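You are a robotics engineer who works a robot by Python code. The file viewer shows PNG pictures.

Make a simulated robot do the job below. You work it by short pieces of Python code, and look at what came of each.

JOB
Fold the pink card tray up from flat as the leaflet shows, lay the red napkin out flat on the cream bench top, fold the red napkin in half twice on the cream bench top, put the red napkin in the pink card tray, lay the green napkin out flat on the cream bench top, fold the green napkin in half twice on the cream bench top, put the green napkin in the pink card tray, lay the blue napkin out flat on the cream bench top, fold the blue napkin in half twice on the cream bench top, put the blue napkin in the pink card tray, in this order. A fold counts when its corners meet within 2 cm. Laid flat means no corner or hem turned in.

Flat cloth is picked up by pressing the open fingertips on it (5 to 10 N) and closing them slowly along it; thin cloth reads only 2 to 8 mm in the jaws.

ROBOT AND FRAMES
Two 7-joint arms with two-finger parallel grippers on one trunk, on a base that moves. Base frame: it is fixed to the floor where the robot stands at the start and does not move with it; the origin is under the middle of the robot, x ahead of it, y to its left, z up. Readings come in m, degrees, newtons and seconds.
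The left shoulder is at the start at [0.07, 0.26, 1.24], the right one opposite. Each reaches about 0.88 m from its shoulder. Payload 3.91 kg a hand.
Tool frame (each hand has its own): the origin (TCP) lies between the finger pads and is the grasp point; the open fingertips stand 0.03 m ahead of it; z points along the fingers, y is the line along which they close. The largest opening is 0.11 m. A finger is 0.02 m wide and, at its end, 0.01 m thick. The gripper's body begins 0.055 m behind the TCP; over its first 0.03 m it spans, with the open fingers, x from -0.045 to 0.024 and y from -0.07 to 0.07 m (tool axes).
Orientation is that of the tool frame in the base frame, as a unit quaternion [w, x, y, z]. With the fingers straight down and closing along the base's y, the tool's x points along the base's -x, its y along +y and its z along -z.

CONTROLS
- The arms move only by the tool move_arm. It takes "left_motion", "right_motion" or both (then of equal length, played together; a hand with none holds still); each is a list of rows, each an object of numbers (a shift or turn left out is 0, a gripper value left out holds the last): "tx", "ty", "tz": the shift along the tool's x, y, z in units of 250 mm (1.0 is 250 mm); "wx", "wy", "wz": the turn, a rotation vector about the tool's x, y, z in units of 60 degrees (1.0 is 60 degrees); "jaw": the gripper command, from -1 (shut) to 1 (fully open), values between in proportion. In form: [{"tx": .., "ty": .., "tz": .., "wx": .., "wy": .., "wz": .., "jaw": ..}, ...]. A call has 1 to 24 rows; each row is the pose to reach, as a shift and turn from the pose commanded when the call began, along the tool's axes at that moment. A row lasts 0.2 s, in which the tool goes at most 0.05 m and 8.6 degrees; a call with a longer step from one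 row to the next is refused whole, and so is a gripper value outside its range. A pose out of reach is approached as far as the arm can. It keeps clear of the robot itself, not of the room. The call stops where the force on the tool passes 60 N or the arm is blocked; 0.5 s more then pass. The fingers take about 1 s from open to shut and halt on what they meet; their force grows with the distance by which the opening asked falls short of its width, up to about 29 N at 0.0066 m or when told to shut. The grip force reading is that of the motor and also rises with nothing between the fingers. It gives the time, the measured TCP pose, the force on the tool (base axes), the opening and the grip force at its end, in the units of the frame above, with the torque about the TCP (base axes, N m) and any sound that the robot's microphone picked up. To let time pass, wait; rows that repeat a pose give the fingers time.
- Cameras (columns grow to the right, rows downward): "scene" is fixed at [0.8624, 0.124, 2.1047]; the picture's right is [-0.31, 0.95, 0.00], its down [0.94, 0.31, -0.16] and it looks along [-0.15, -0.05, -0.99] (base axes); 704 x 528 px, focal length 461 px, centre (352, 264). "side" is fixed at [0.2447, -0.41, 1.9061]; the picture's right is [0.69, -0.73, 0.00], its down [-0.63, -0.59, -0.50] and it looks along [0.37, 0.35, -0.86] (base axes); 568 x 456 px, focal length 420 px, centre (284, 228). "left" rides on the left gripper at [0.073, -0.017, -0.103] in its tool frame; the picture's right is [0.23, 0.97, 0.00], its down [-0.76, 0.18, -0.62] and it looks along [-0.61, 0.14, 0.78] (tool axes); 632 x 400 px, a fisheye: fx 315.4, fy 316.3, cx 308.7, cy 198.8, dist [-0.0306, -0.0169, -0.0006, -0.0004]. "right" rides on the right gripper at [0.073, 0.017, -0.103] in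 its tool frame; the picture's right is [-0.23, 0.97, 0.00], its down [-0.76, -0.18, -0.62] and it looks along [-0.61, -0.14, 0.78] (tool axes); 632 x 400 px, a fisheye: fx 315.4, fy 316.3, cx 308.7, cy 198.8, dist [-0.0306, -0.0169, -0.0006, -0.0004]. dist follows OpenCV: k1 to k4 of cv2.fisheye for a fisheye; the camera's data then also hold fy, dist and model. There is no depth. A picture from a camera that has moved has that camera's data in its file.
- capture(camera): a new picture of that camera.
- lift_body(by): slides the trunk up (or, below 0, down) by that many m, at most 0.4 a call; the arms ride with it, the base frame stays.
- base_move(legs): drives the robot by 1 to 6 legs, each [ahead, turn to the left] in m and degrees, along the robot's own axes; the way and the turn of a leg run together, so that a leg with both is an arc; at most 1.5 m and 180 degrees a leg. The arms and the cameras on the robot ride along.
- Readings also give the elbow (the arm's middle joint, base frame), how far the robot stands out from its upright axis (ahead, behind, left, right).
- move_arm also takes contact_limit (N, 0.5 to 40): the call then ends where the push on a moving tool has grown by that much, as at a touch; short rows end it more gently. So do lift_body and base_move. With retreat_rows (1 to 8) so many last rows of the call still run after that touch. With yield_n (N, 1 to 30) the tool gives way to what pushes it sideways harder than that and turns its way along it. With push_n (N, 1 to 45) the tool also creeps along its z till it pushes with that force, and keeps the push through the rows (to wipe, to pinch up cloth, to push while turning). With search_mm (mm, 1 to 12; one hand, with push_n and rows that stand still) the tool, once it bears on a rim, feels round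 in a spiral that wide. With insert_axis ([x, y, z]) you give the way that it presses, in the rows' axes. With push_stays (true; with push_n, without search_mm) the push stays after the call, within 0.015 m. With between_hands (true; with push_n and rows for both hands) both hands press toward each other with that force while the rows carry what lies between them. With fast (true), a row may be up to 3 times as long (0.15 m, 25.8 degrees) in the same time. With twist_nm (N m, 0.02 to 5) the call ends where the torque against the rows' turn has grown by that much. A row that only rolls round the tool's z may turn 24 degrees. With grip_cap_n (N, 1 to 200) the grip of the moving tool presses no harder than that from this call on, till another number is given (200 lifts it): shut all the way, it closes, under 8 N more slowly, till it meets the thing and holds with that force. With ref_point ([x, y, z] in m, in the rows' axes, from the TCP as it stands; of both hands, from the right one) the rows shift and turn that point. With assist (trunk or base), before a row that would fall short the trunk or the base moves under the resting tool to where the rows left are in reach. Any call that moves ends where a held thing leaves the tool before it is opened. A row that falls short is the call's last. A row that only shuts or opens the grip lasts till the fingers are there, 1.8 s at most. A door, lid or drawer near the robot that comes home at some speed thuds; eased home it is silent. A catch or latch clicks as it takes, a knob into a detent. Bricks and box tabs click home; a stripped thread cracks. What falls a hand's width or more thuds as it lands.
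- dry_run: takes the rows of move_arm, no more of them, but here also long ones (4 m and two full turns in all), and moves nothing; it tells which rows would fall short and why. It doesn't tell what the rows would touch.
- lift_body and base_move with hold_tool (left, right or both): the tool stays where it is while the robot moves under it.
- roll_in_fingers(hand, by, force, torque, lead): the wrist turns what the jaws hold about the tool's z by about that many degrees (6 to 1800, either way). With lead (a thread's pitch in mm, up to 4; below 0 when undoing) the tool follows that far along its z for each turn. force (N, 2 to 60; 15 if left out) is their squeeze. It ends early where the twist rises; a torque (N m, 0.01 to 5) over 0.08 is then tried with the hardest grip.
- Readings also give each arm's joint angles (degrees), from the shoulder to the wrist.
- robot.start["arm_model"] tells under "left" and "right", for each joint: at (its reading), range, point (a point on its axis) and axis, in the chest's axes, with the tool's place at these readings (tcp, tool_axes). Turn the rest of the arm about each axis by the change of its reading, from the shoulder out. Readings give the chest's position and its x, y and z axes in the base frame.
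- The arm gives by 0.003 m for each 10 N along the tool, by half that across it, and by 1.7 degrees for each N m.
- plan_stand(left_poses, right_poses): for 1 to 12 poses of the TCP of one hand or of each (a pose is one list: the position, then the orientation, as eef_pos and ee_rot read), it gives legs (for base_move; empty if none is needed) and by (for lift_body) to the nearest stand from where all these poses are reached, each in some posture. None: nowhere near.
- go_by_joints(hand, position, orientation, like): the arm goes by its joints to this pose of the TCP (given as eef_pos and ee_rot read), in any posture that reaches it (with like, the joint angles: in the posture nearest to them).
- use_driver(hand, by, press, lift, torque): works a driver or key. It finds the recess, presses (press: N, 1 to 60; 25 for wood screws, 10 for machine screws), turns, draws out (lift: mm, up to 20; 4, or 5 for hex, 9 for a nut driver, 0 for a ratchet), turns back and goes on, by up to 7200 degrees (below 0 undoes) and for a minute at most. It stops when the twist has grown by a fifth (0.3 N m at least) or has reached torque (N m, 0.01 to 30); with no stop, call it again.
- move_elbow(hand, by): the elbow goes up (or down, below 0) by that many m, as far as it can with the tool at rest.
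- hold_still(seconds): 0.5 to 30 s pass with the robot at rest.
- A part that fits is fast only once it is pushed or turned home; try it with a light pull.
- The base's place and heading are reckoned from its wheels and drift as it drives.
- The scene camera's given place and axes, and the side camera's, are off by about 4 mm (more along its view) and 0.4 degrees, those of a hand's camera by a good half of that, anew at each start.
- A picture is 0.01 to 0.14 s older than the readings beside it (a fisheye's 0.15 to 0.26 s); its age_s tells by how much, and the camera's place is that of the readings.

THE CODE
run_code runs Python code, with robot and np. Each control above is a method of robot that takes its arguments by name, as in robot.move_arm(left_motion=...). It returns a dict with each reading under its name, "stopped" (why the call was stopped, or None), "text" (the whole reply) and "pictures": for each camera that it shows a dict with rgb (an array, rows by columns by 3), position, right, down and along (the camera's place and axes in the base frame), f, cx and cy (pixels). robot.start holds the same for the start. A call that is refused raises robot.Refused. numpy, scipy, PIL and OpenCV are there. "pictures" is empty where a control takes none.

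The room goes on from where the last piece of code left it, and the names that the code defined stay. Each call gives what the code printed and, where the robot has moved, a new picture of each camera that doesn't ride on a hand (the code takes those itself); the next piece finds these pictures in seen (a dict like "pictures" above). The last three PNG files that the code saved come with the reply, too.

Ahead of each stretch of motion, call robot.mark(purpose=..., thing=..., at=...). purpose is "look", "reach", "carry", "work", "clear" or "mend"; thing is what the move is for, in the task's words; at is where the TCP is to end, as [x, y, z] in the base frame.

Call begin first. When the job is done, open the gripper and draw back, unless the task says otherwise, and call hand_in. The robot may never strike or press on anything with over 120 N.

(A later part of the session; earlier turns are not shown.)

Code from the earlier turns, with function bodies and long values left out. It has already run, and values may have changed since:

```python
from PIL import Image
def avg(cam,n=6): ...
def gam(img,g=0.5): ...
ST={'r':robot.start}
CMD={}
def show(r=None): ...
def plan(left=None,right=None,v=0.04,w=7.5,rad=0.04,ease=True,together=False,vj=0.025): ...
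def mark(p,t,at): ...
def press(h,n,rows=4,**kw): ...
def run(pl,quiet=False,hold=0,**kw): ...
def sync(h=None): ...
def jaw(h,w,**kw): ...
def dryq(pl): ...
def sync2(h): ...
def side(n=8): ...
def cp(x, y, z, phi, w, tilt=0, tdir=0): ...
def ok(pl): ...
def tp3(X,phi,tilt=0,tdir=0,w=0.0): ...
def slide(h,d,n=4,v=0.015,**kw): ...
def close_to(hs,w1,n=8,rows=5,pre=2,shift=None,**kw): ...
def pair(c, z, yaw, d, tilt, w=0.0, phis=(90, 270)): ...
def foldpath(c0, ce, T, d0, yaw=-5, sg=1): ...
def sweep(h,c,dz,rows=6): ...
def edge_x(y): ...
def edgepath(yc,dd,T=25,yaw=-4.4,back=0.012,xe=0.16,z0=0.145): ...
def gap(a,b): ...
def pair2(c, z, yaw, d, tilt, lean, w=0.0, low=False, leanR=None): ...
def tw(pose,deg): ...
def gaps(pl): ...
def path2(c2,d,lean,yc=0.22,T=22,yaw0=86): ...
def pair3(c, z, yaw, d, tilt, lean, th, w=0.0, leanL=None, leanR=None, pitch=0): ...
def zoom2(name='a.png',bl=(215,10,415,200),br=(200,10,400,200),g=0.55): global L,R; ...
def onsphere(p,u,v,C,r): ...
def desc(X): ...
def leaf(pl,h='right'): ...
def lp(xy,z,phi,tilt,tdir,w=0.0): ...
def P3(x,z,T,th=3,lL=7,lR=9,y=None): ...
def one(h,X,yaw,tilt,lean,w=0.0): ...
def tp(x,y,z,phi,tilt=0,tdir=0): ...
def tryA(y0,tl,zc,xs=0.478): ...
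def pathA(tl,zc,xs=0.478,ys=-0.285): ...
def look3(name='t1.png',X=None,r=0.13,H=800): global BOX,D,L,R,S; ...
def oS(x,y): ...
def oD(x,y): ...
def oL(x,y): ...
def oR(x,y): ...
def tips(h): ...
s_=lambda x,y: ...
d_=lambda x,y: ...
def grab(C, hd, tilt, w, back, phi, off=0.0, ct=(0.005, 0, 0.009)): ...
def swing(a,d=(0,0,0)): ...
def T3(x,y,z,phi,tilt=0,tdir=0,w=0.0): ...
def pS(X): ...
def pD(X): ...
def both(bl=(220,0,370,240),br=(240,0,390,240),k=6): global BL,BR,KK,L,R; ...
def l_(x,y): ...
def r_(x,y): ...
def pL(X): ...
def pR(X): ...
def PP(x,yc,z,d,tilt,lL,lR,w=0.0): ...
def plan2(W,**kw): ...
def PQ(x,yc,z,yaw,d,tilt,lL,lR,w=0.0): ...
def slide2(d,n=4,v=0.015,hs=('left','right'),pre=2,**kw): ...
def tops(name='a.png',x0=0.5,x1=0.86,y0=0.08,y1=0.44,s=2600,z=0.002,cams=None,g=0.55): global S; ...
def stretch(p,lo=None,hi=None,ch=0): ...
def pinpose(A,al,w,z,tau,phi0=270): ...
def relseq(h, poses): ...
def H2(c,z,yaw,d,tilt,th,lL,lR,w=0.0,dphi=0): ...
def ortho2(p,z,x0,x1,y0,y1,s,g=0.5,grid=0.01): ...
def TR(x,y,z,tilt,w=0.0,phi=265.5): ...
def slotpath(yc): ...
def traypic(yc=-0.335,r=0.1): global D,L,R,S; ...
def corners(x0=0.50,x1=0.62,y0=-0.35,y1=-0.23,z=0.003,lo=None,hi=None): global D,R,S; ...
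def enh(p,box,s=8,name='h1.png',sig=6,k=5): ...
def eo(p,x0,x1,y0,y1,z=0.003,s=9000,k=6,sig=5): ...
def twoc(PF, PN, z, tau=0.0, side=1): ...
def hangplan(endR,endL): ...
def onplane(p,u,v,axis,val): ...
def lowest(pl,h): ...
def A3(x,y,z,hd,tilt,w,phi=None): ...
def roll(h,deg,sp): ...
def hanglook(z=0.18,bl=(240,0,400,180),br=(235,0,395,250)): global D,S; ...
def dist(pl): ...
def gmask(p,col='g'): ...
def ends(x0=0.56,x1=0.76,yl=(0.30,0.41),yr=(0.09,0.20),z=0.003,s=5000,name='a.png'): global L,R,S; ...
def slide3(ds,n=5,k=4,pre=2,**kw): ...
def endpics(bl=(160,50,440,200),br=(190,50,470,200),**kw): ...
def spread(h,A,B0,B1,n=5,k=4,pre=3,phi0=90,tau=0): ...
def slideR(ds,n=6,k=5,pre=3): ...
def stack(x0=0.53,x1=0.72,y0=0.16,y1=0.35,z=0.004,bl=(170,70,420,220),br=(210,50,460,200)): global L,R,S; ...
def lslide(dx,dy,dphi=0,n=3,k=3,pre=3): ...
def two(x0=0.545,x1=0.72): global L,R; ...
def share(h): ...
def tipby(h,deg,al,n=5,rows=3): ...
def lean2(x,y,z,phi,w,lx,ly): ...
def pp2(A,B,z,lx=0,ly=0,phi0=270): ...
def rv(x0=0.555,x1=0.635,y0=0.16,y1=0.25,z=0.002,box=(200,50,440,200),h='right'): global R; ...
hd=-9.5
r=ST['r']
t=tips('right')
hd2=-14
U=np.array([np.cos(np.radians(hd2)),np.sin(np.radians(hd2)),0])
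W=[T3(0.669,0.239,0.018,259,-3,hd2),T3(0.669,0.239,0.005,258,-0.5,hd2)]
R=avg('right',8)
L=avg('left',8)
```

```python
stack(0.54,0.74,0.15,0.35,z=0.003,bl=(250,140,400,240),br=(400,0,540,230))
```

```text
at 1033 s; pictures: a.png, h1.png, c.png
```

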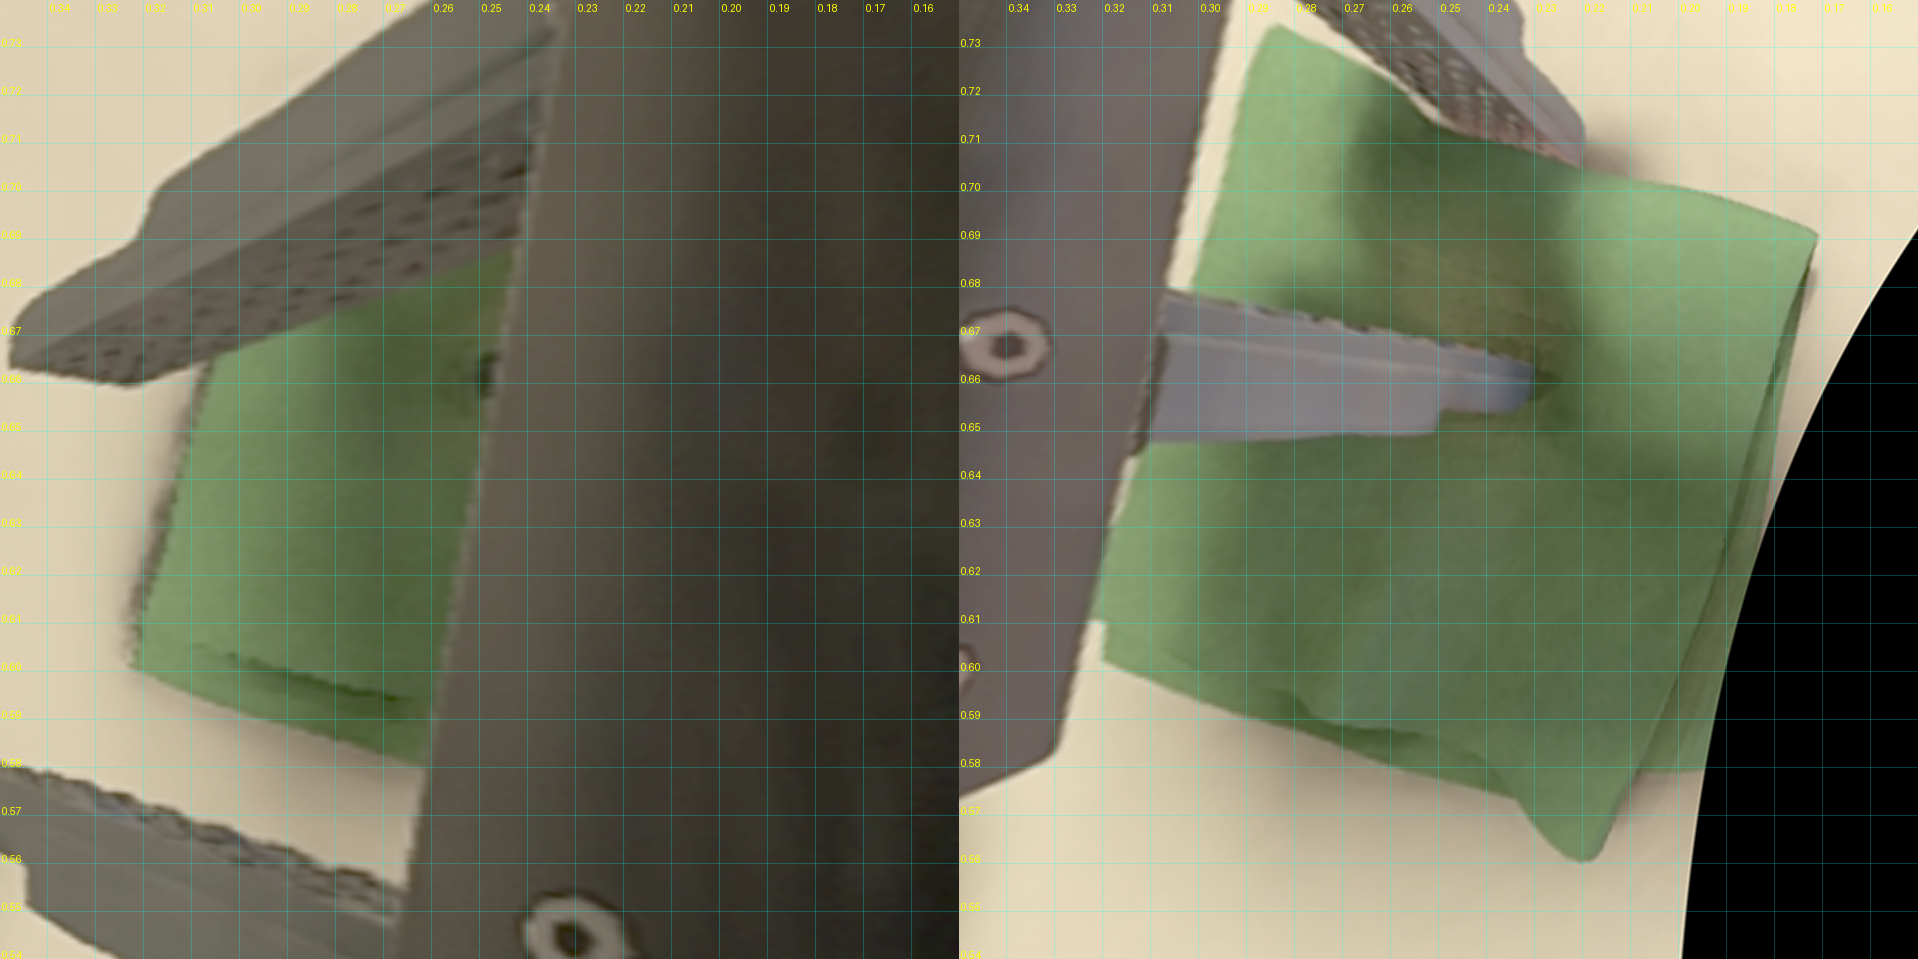

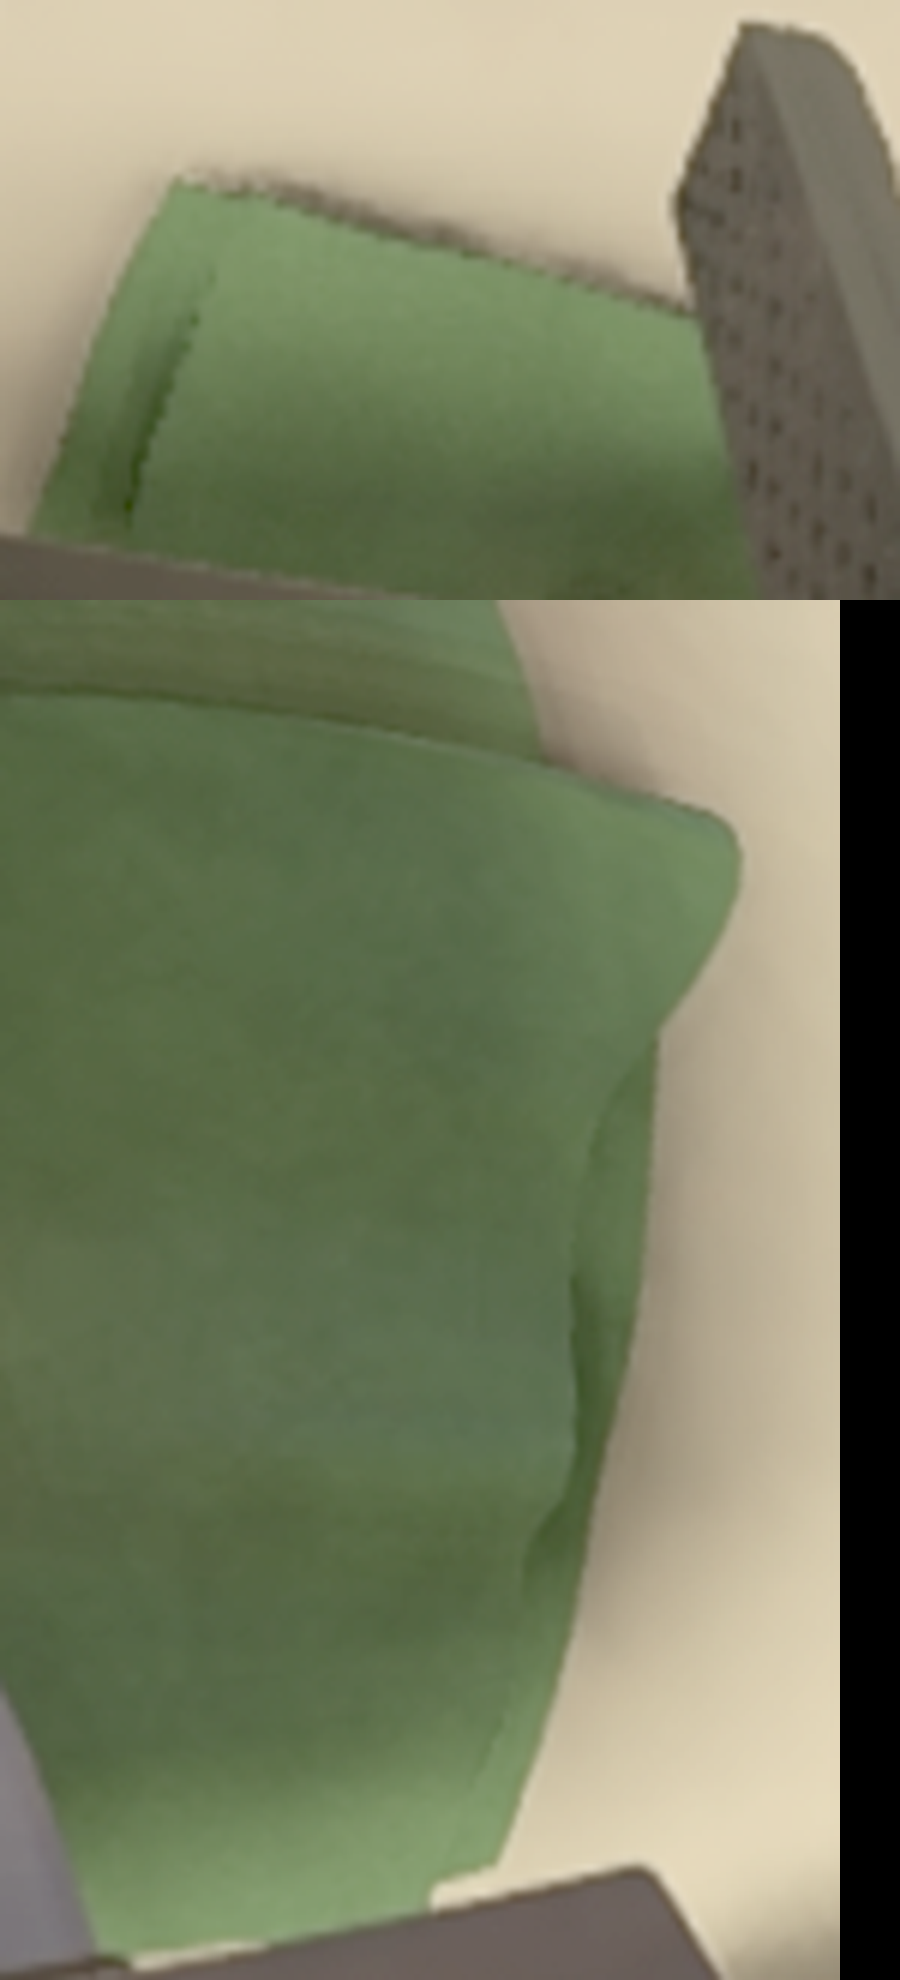

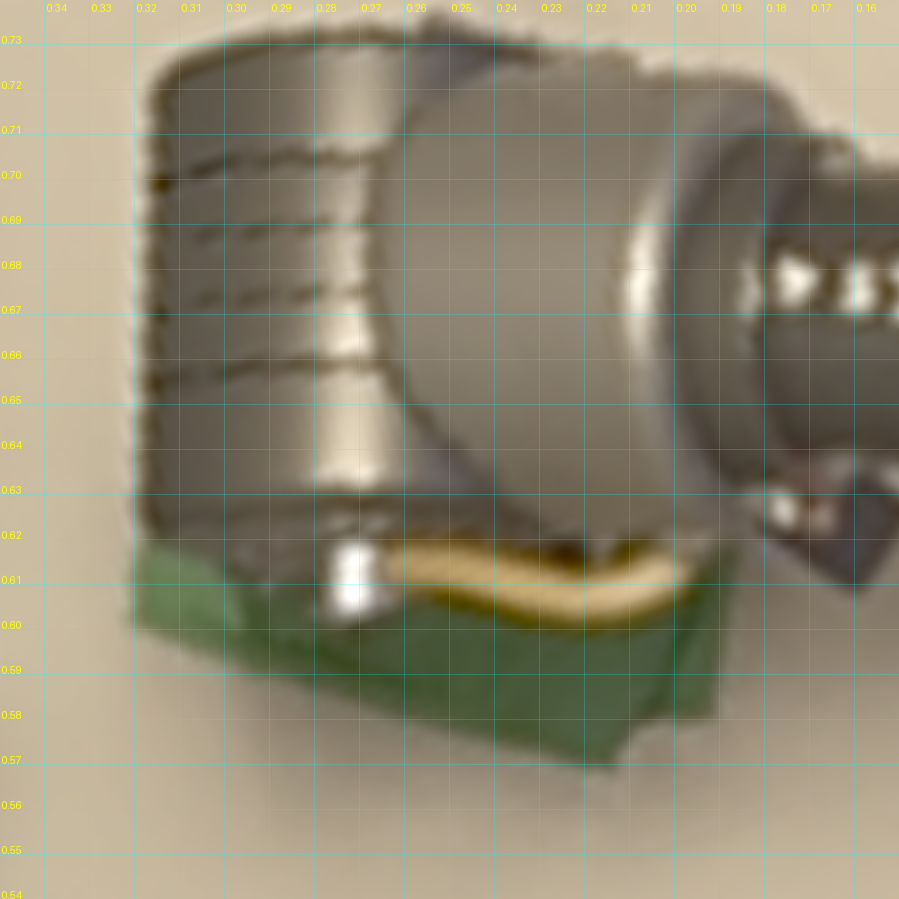

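```python
sync('right');p,Rr,w=CMD['right']
W=[(p+[0.002,0,0.022],Rr,w+0.008),cp(0.63,0.14,0.06,262,0.07,8,90)]
pl=plan(right=W,v=0.03,rad=0.012);print(dryq(pl))
mark('clear','green napkin',W[-1][0]);run(pl)
stack(0.54,0.74,0.15,0.35,z=0.003,bl=(250,140,450,260),br=(190,120,440,270))
```

```text
every row is in reach
t 1034.7 stopped None {}
left [0.6182 0.3738 0.9022] z [ 0.002 -0.04  -0.999] phi 80.0 F [-1.3, 0.5, 1.2] w 0.0594 g 0.1 
    q [75.0, 26.6, -116.0, 111.4, -61.1, -23.3, 57.8] el [0.5827, 0.5952, 1.268]
right [0.6294 0.1372 0.9097] z [-0.001  0.142 -0.99 ] phi -98.3 F [0.1, -0.1, 0.3] w 0.0735 g 0.1 
    q [67.2, 11.5, -106.2, 112.4, -70.8, -31.6, 118.7] el [0.7599, -0.0956, 1.2168]
at 1035 s; pictures: scene, side, a.png, h1.png, c.png
```

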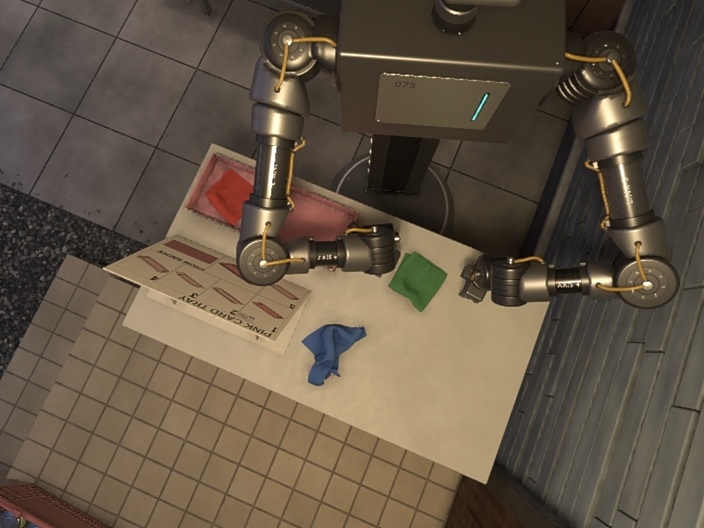

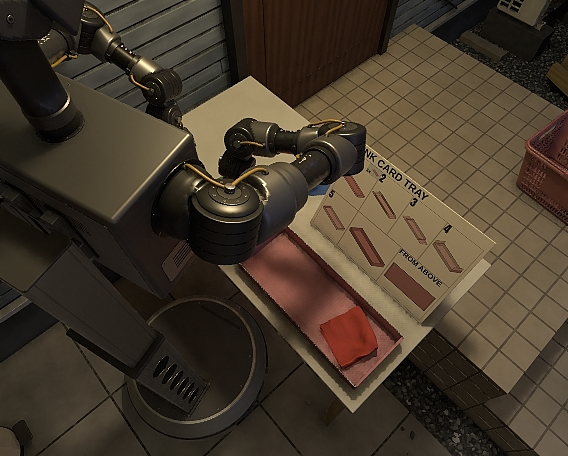

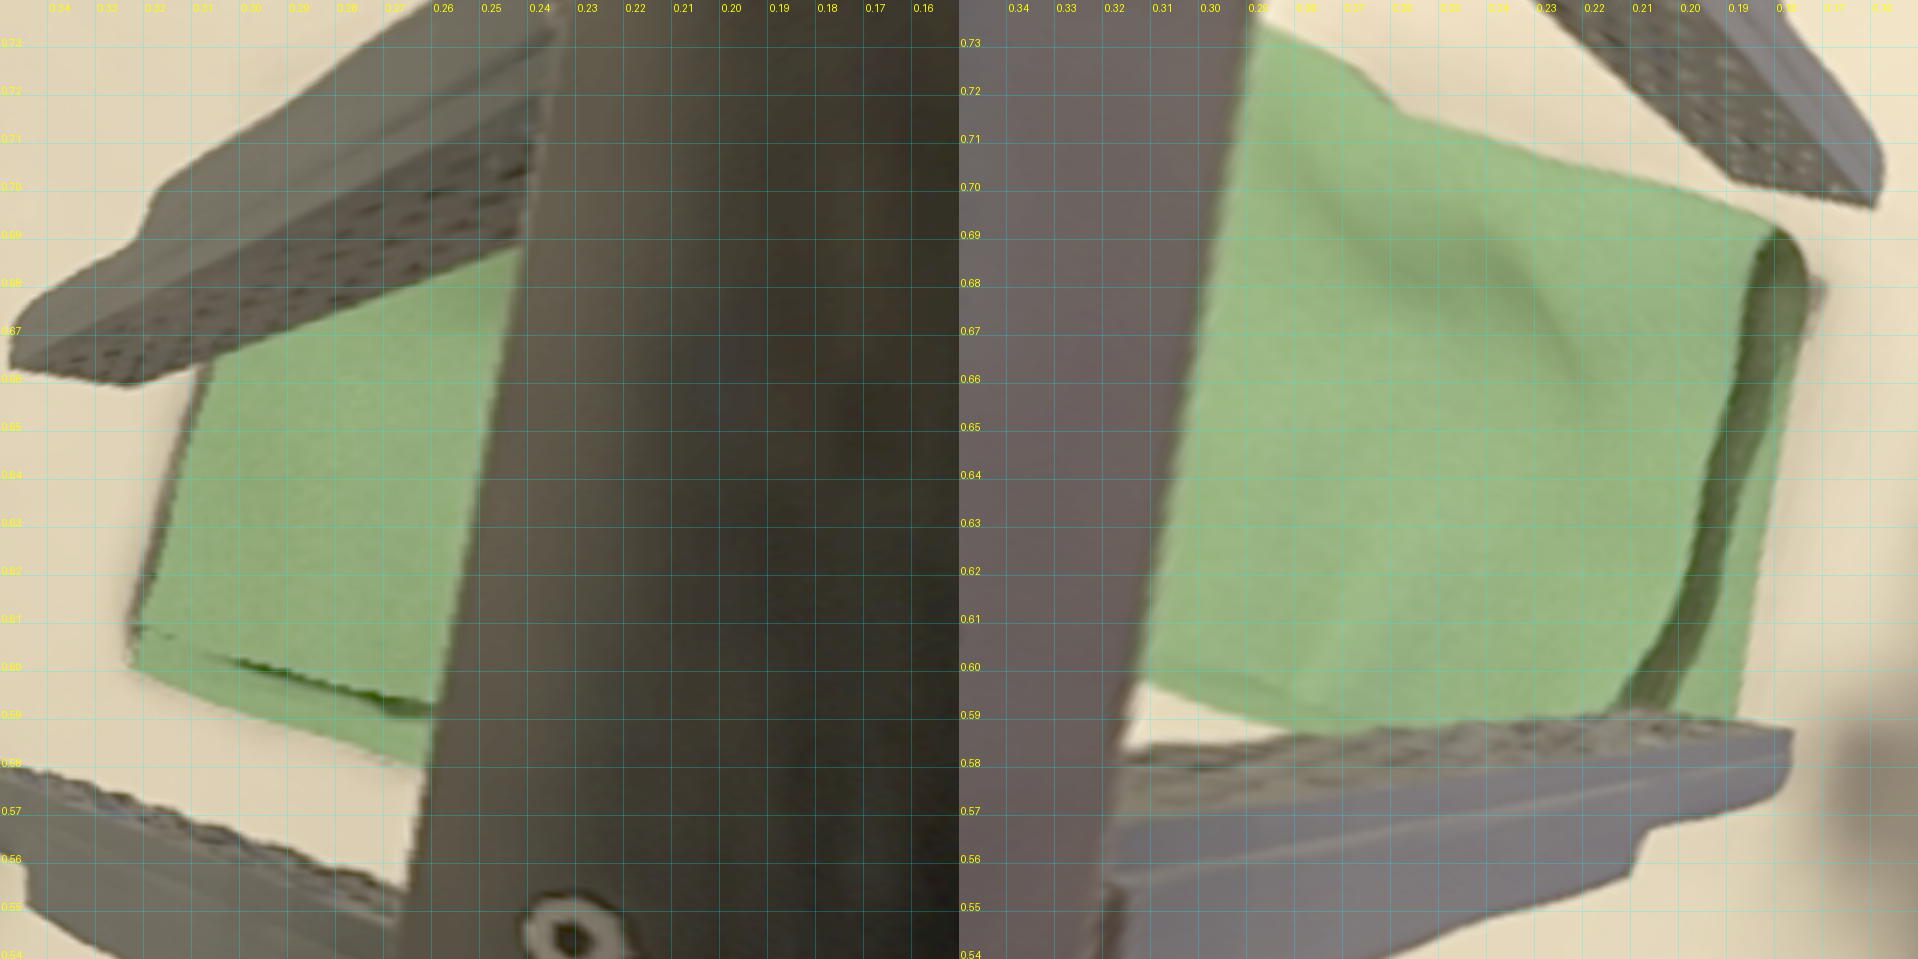

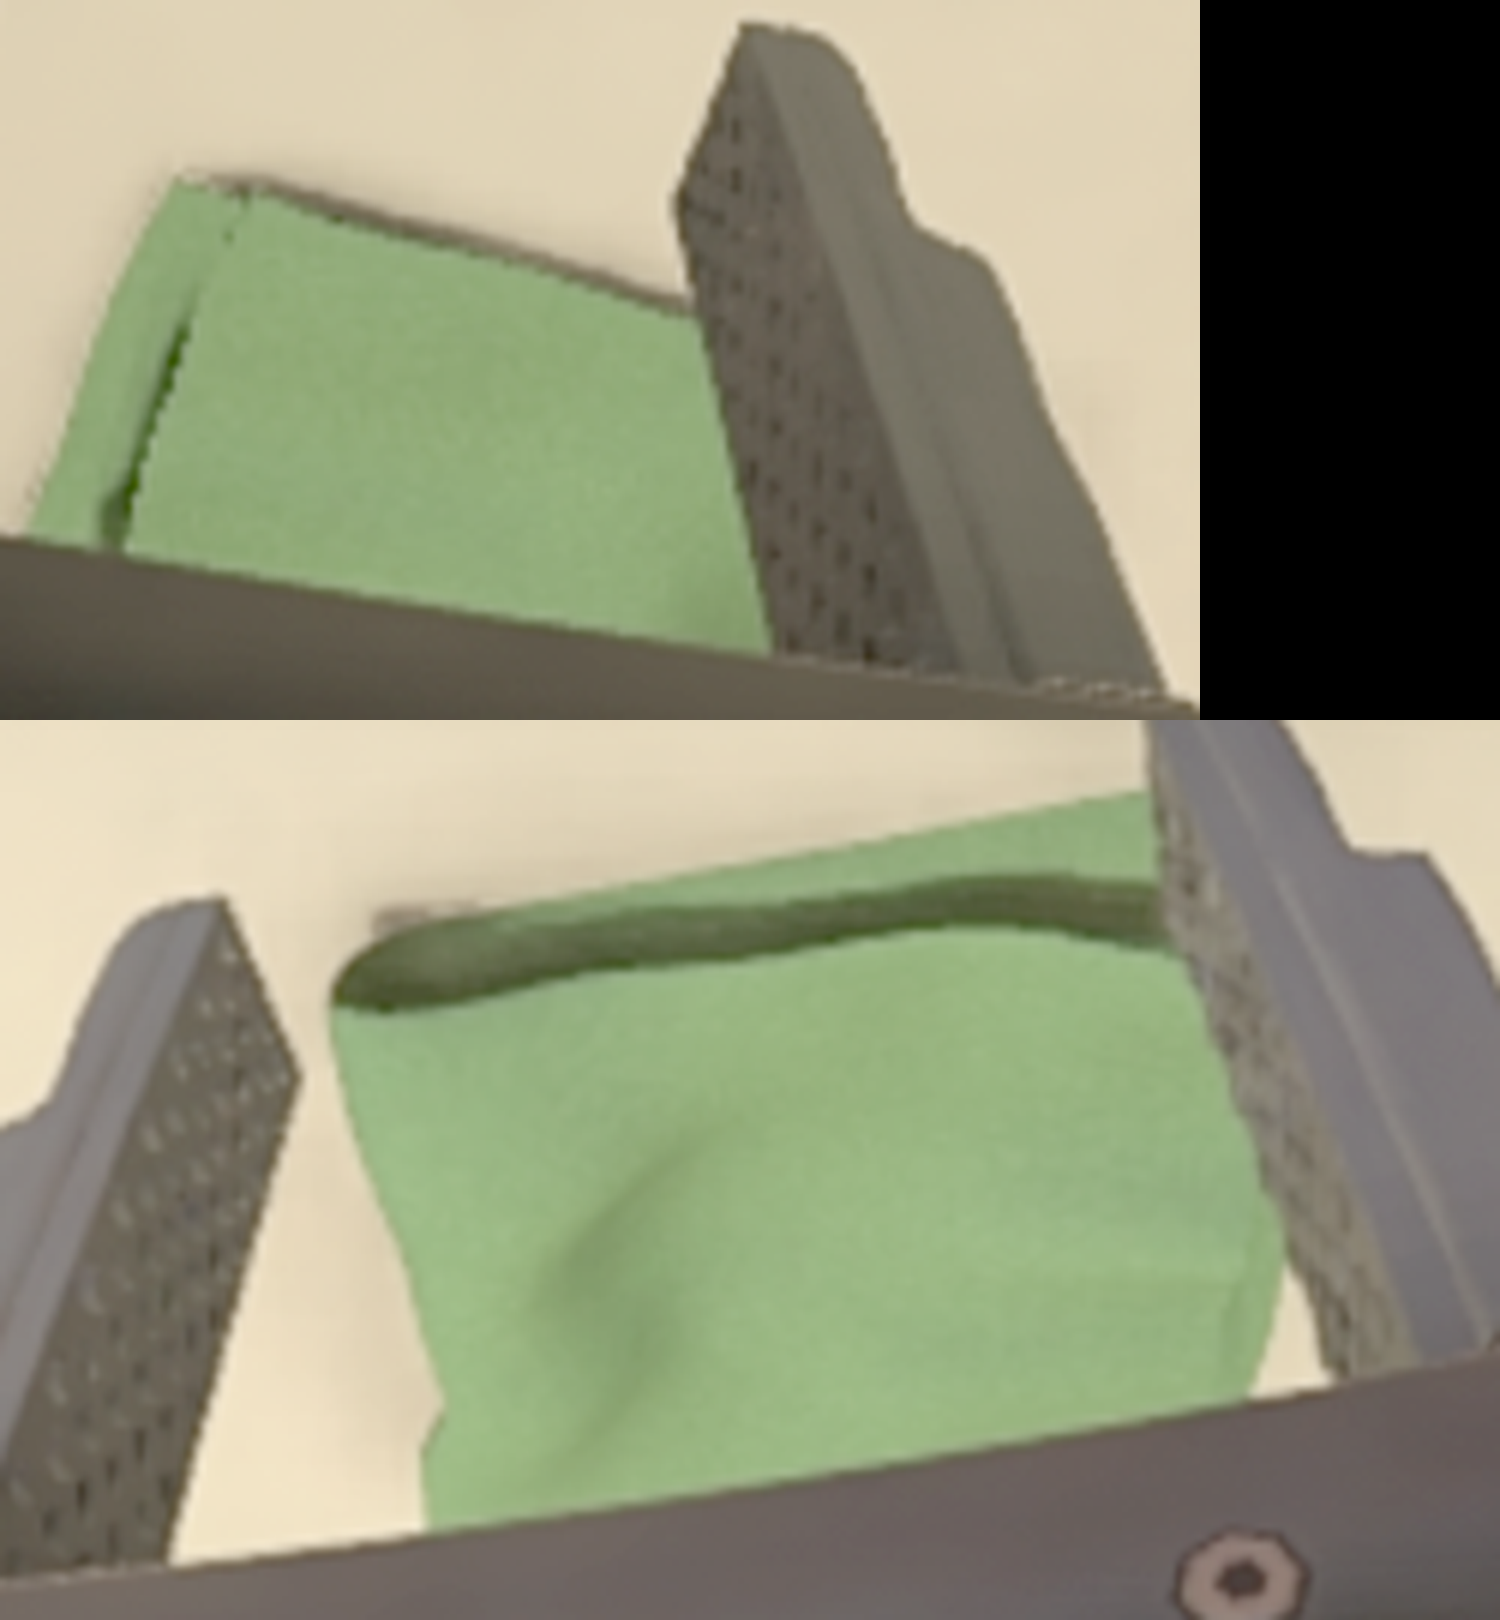

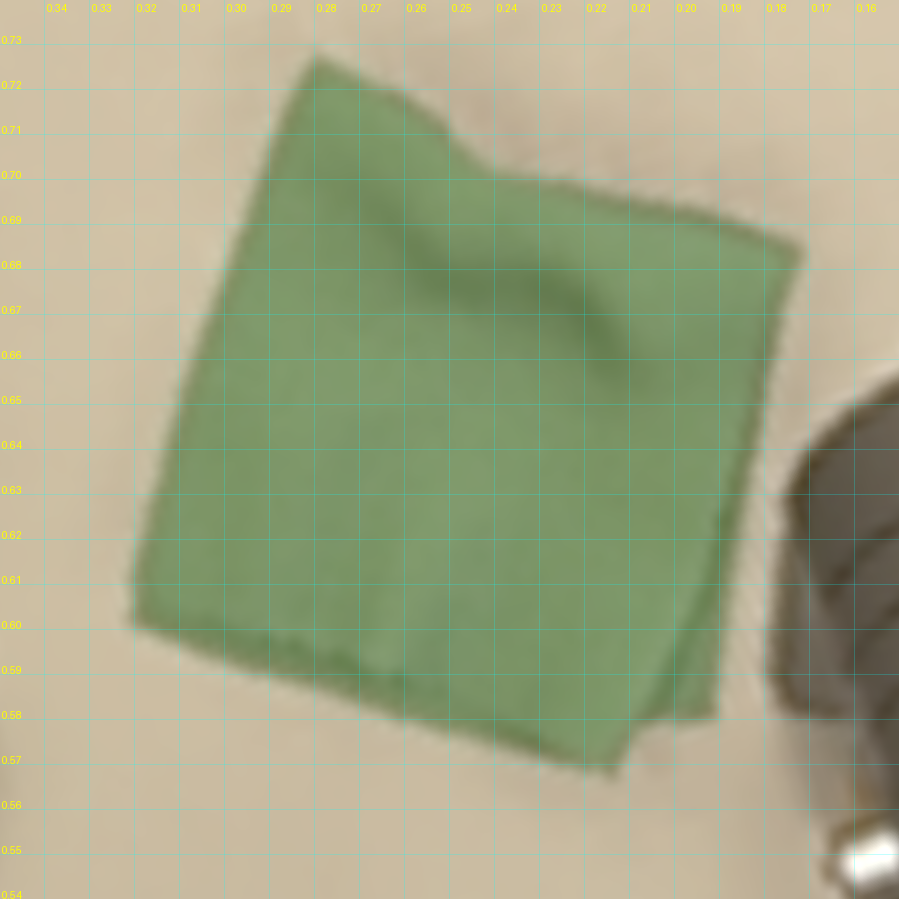

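```python
A=(0.5805,0.1895);B0=(0.5805,0.245)
WR=[cp(0.60,0.19,0.05,320,0.05),pp2(A,B0,0.028,-1.5,0.01),pp2(A,B0,0.004,-1.5,0.01)]
pl=plan(right=WR,v=0.02,w=8.3,rad=0.012);print(len(pl['right']),dryq(pl),round(min(gap(tuple(CMD['left']),b) for b in pl['right']),4))
if ok(pl):
    mark('mend','green napkin',WR[-1][0]);run(pl)
    rv(0.55,0.63,0.17,0.27)
```

```text
15 every row is in reach 0.0426
t 1038.2 stopped None {}
left [0.6182 0.3738 0.9021] z [ 0.002 -0.04  -0.999] phi 80.0 F [0.3, 0.0, 0.7] w 0.0594 g 0.1 
    q [75.1, 26.6, -115.9, 111.5, -61.2, -23.2, 58.0] el [0.5843, 0.5962, 1.2674]
right [0.5813 0.2175 0.8537] z [-0.03  0.   -1.  ] phi -0.1 F [-0.1, -0.1, -0.3] w 0.0406 g 0.0 
    q [67.6, -11.2, -119.7, 90.6, -64.5, -20.7, 26.0] el [0.7149, 0.0453, 1.2159]
at 1038 s; pictures: scene, side, a.png
```

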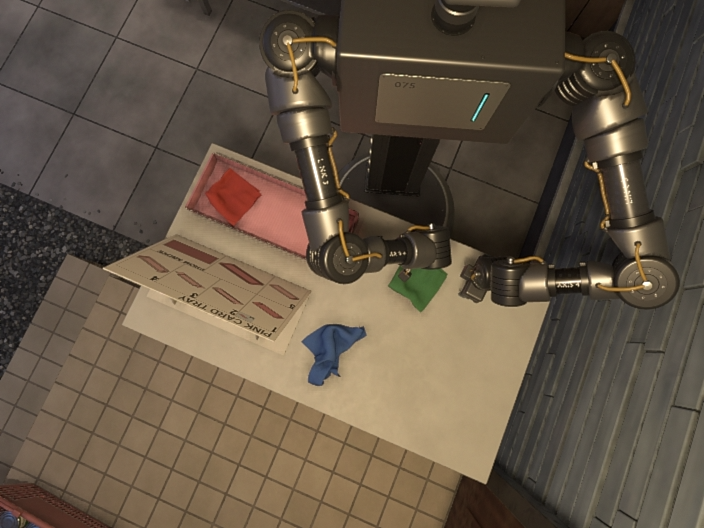

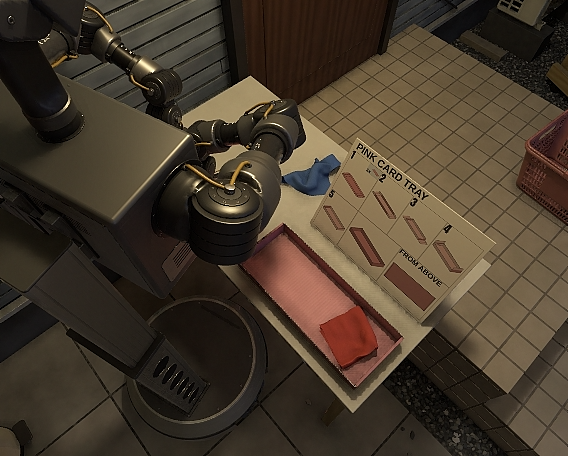

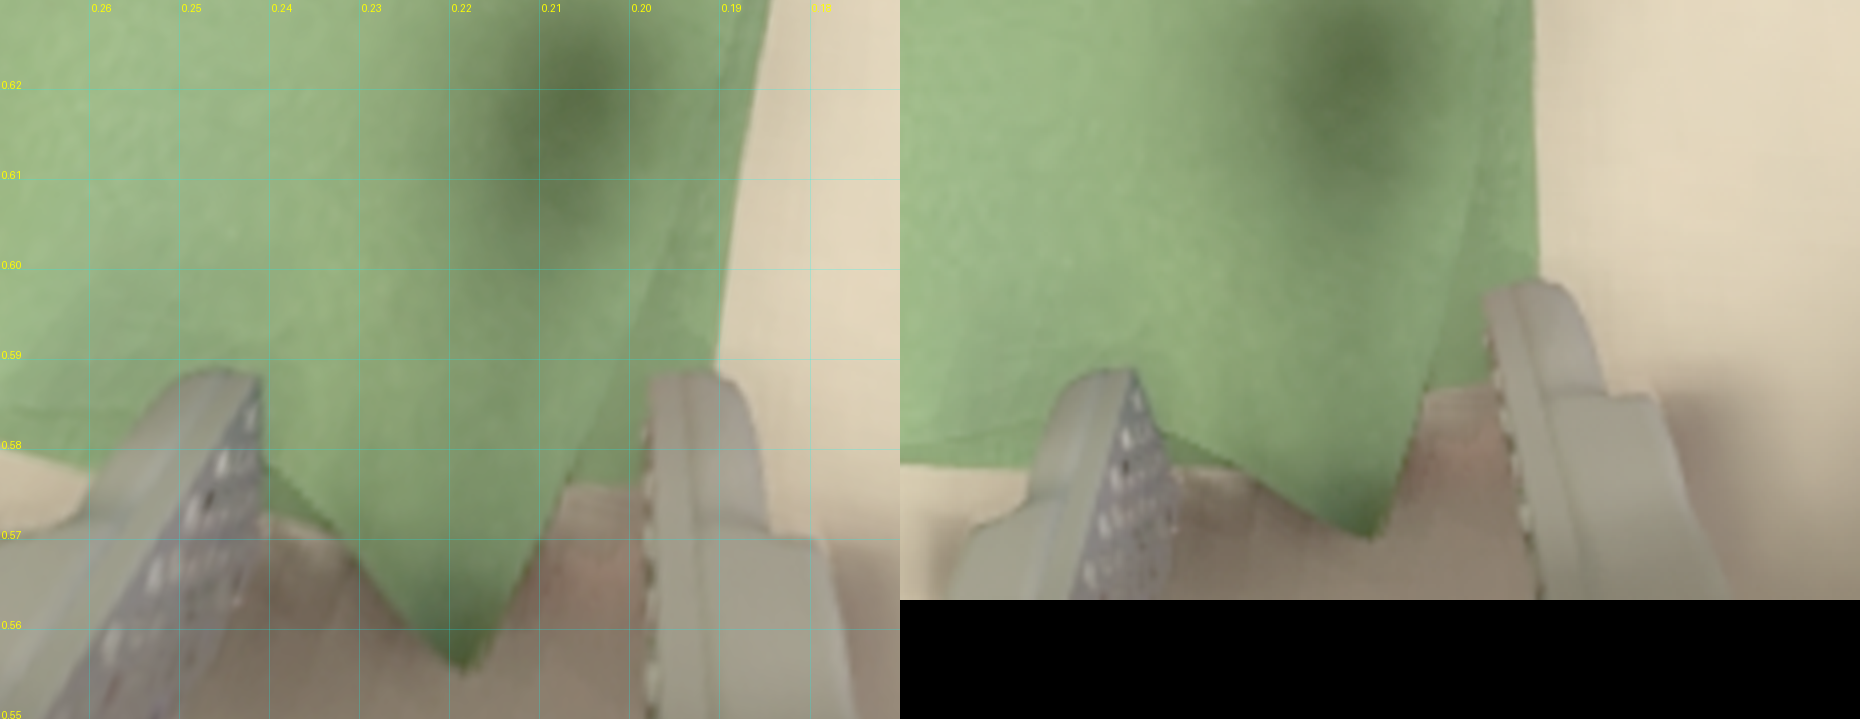

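```python
w0=CMD['right'][2]
close_to('right',w0-0.0125,6,4,pre=4,shift={'right':[0,-0.00625,0]})
show();share('right')
rv(0.55,0.63,0.17,0.27);Image.open('a.png').save('b.png')
L=avg('left',12);ortho2(L,0.002,0.57,0.68,0.26,0.34,9000,0.48,0.01).save('a.png')
```

```text
t 1040.6 stopped None {}
left [0.6179 0.3741 0.9022] z [ 0.002 -0.043 -0.999] phi 80.1 F [-0.2, 0.0, -0.2] w 0.0594 g 0.1 
    q [75.1, 26.6, -115.9, 111.5, -61.2, -23.2, 58.0] el [0.5843, 0.5962, 1.2674]
right [0.5806 0.2114 0.8521] z [-0.026  0.002 -1.   ] phi -0.1 F [-0.8, -2.9, 8.2] w 0.0306 g 0.6 
    q [67.5, -10.3, -119.9, 91.8, -64.2, -21.6, 26.1] el [0.7142, 0.0395, 1.2177]
right F [-0.8 -2.9  8.2] T [ 0.1  -0.04 -0.01] centre of push (tool x,y) 0.0086 -0.0228 base [0.5884 0.2343 0.8219]
at 1041 s; pictures: scene, side, b.png, a.png
```

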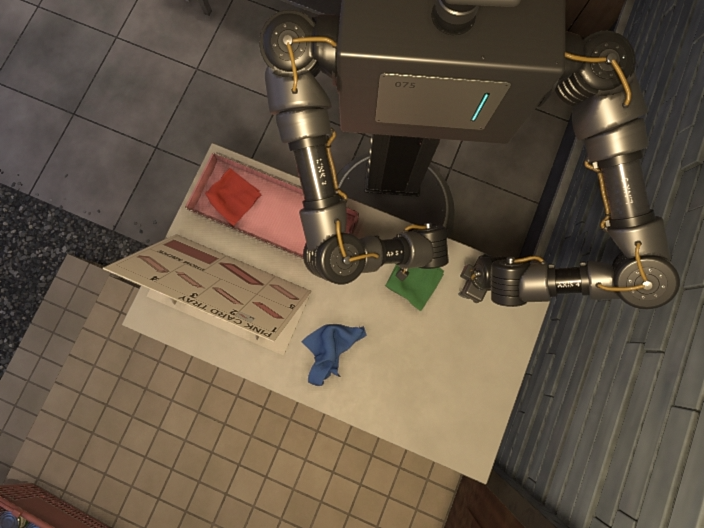

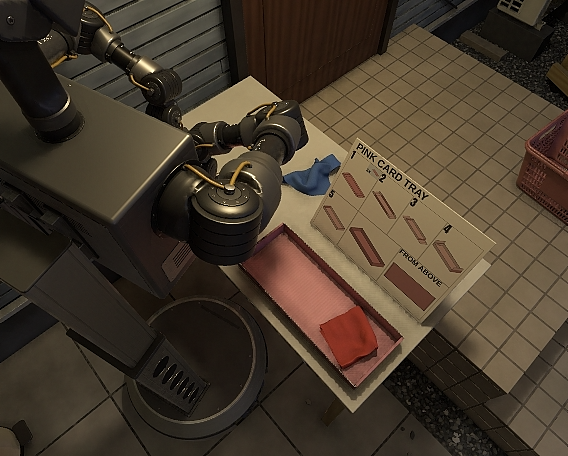

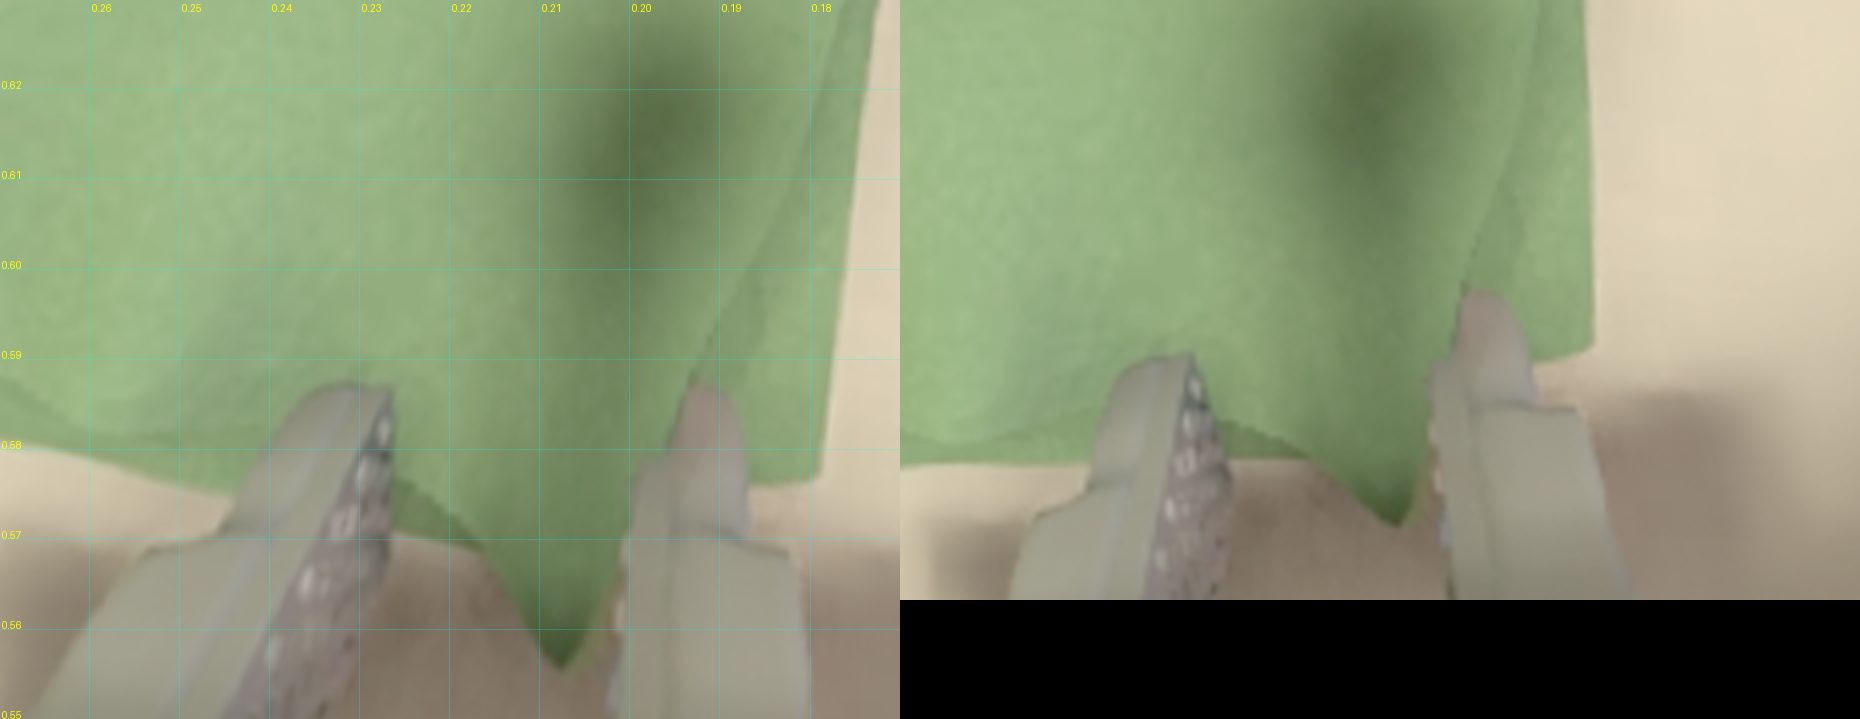

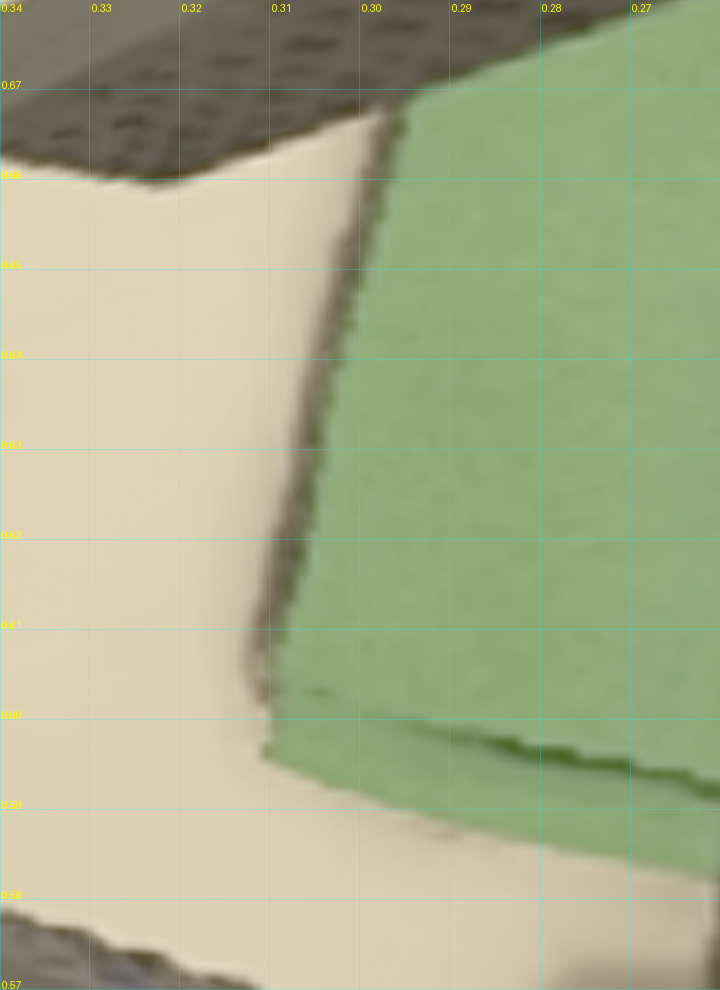

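```python
A=(0.5795,0.1768);B0=(0.5748,0.228)
p,Rr,w=CMD['right']
WR=[(p+[0,-0.001,0.007],Rr,w+0.002),pp2(A,B0,0.007,-1.5,0.7),pp2(A,B0,0.002,-1.5,0.7)]
mark('mend','green napkin',WR[-1][0]);run(plan(right=WR,v=0.01,rad=0.003),quiet=True)
press('right',6,rows=4);sync2('right');show();share('right');rv(0.55,0.63,0.17,0.27)
```

```text
>> stops so far: 2, the hardest at 84 N
t 1042.9 stopped None {}
left [0.6181 0.3738 0.9021] z [ 0.002 -0.04  -0.999] phi 80.2 F [-0.3, 0.3, -0.5] w 0.0594 g 0.3 
    q [75.1, 26.6, -115.9, 111.5, -61.2, -23.2, 58.0] el [0.5843, 0.5962, 1.2674]
right [0.5794 0.2022 0.8526] z [-0.029  0.019 -0.999] phi 5.2 F [1.7, -0.9, 6.3] w 0.0358 g 0.0 
    q [67.8, -8.8, -120.8, 94.6, -62.7, -23.0, 21.6] el [0.7209, 0.0317, 1.218]
right F [ 1.7 -0.9  6.3] T [ 0.09 -0.11 -0.01] centre of push (tool x,y) 0.0117 -0.0169 base [0.5887 0.2206 0.8227]
at 1043 s; pictures: scene, side, a.png
```

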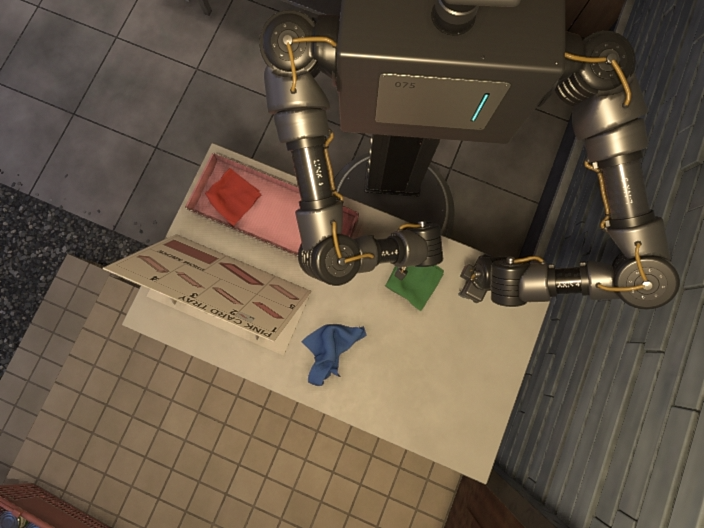

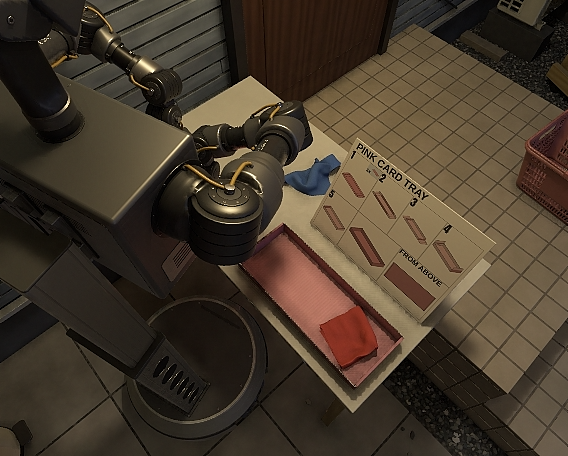

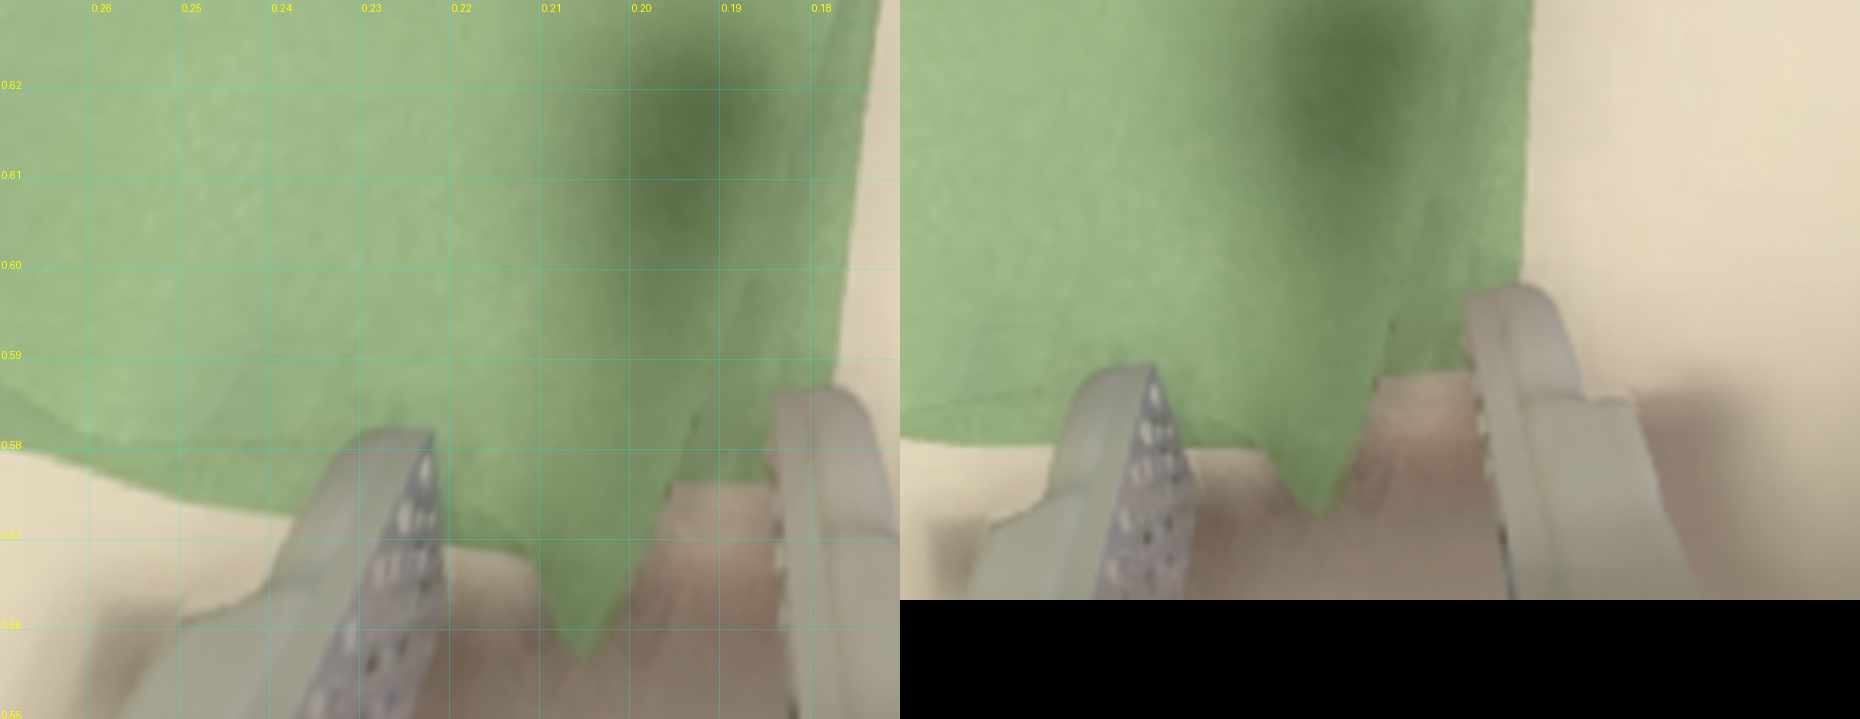

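```python
A=(0.5795,0.1772);B0=(0.5688,0.226)
p,Rr,w=CMD['right']
WR=[(p+[0,0,0.005],Rr,w),pp2(A,B0,0.005,-1.5,0.2),pp2(A,B0,0.0015,-1.5,0.2)]
mark('mend','green napkin',WR[-1][0]);run(plan(right=WR,v=0.01,rad=0.003),quiet=True)
press('right',6,rows=4);sync2('right');show();share('right');rv(0.55,0.63,0.17,0.27)
```

```text
>> stops so far: 2, the hardest at 84 N
t 1045.7 stopped None {}
left [0.6179 0.374  0.9022] z [ 0.001 -0.041 -0.999] phi 80.0 F [-0.6, 0.7, -0.5] w 0.0594 g 0.0 
    q [75.1, 26.6, -115.9, 111.5, -61.2, -23.2, 58.0] el [0.5843, 0.5962, 1.2674]
right [0.5738 0.2005 0.8521] z [-0.019  0.004 -1.   ] phi 12.7 F [-0.3, 0.2, 6.3] w 0.0339 g 0.8 
    q [68.3, -10.2, -122.1, 94.9, -62.9, -22.9, 16.1] el [0.714, 0.0378, 1.2209]
right F [-0.3  0.2  6.3] T [ 0.09 -0.06  0.01] centre of push (tool x,y) 0.0141 -0.0103 base [0.5848 0.2138 0.8219]
at 1046 s; pictures: scene, side, a.png
```

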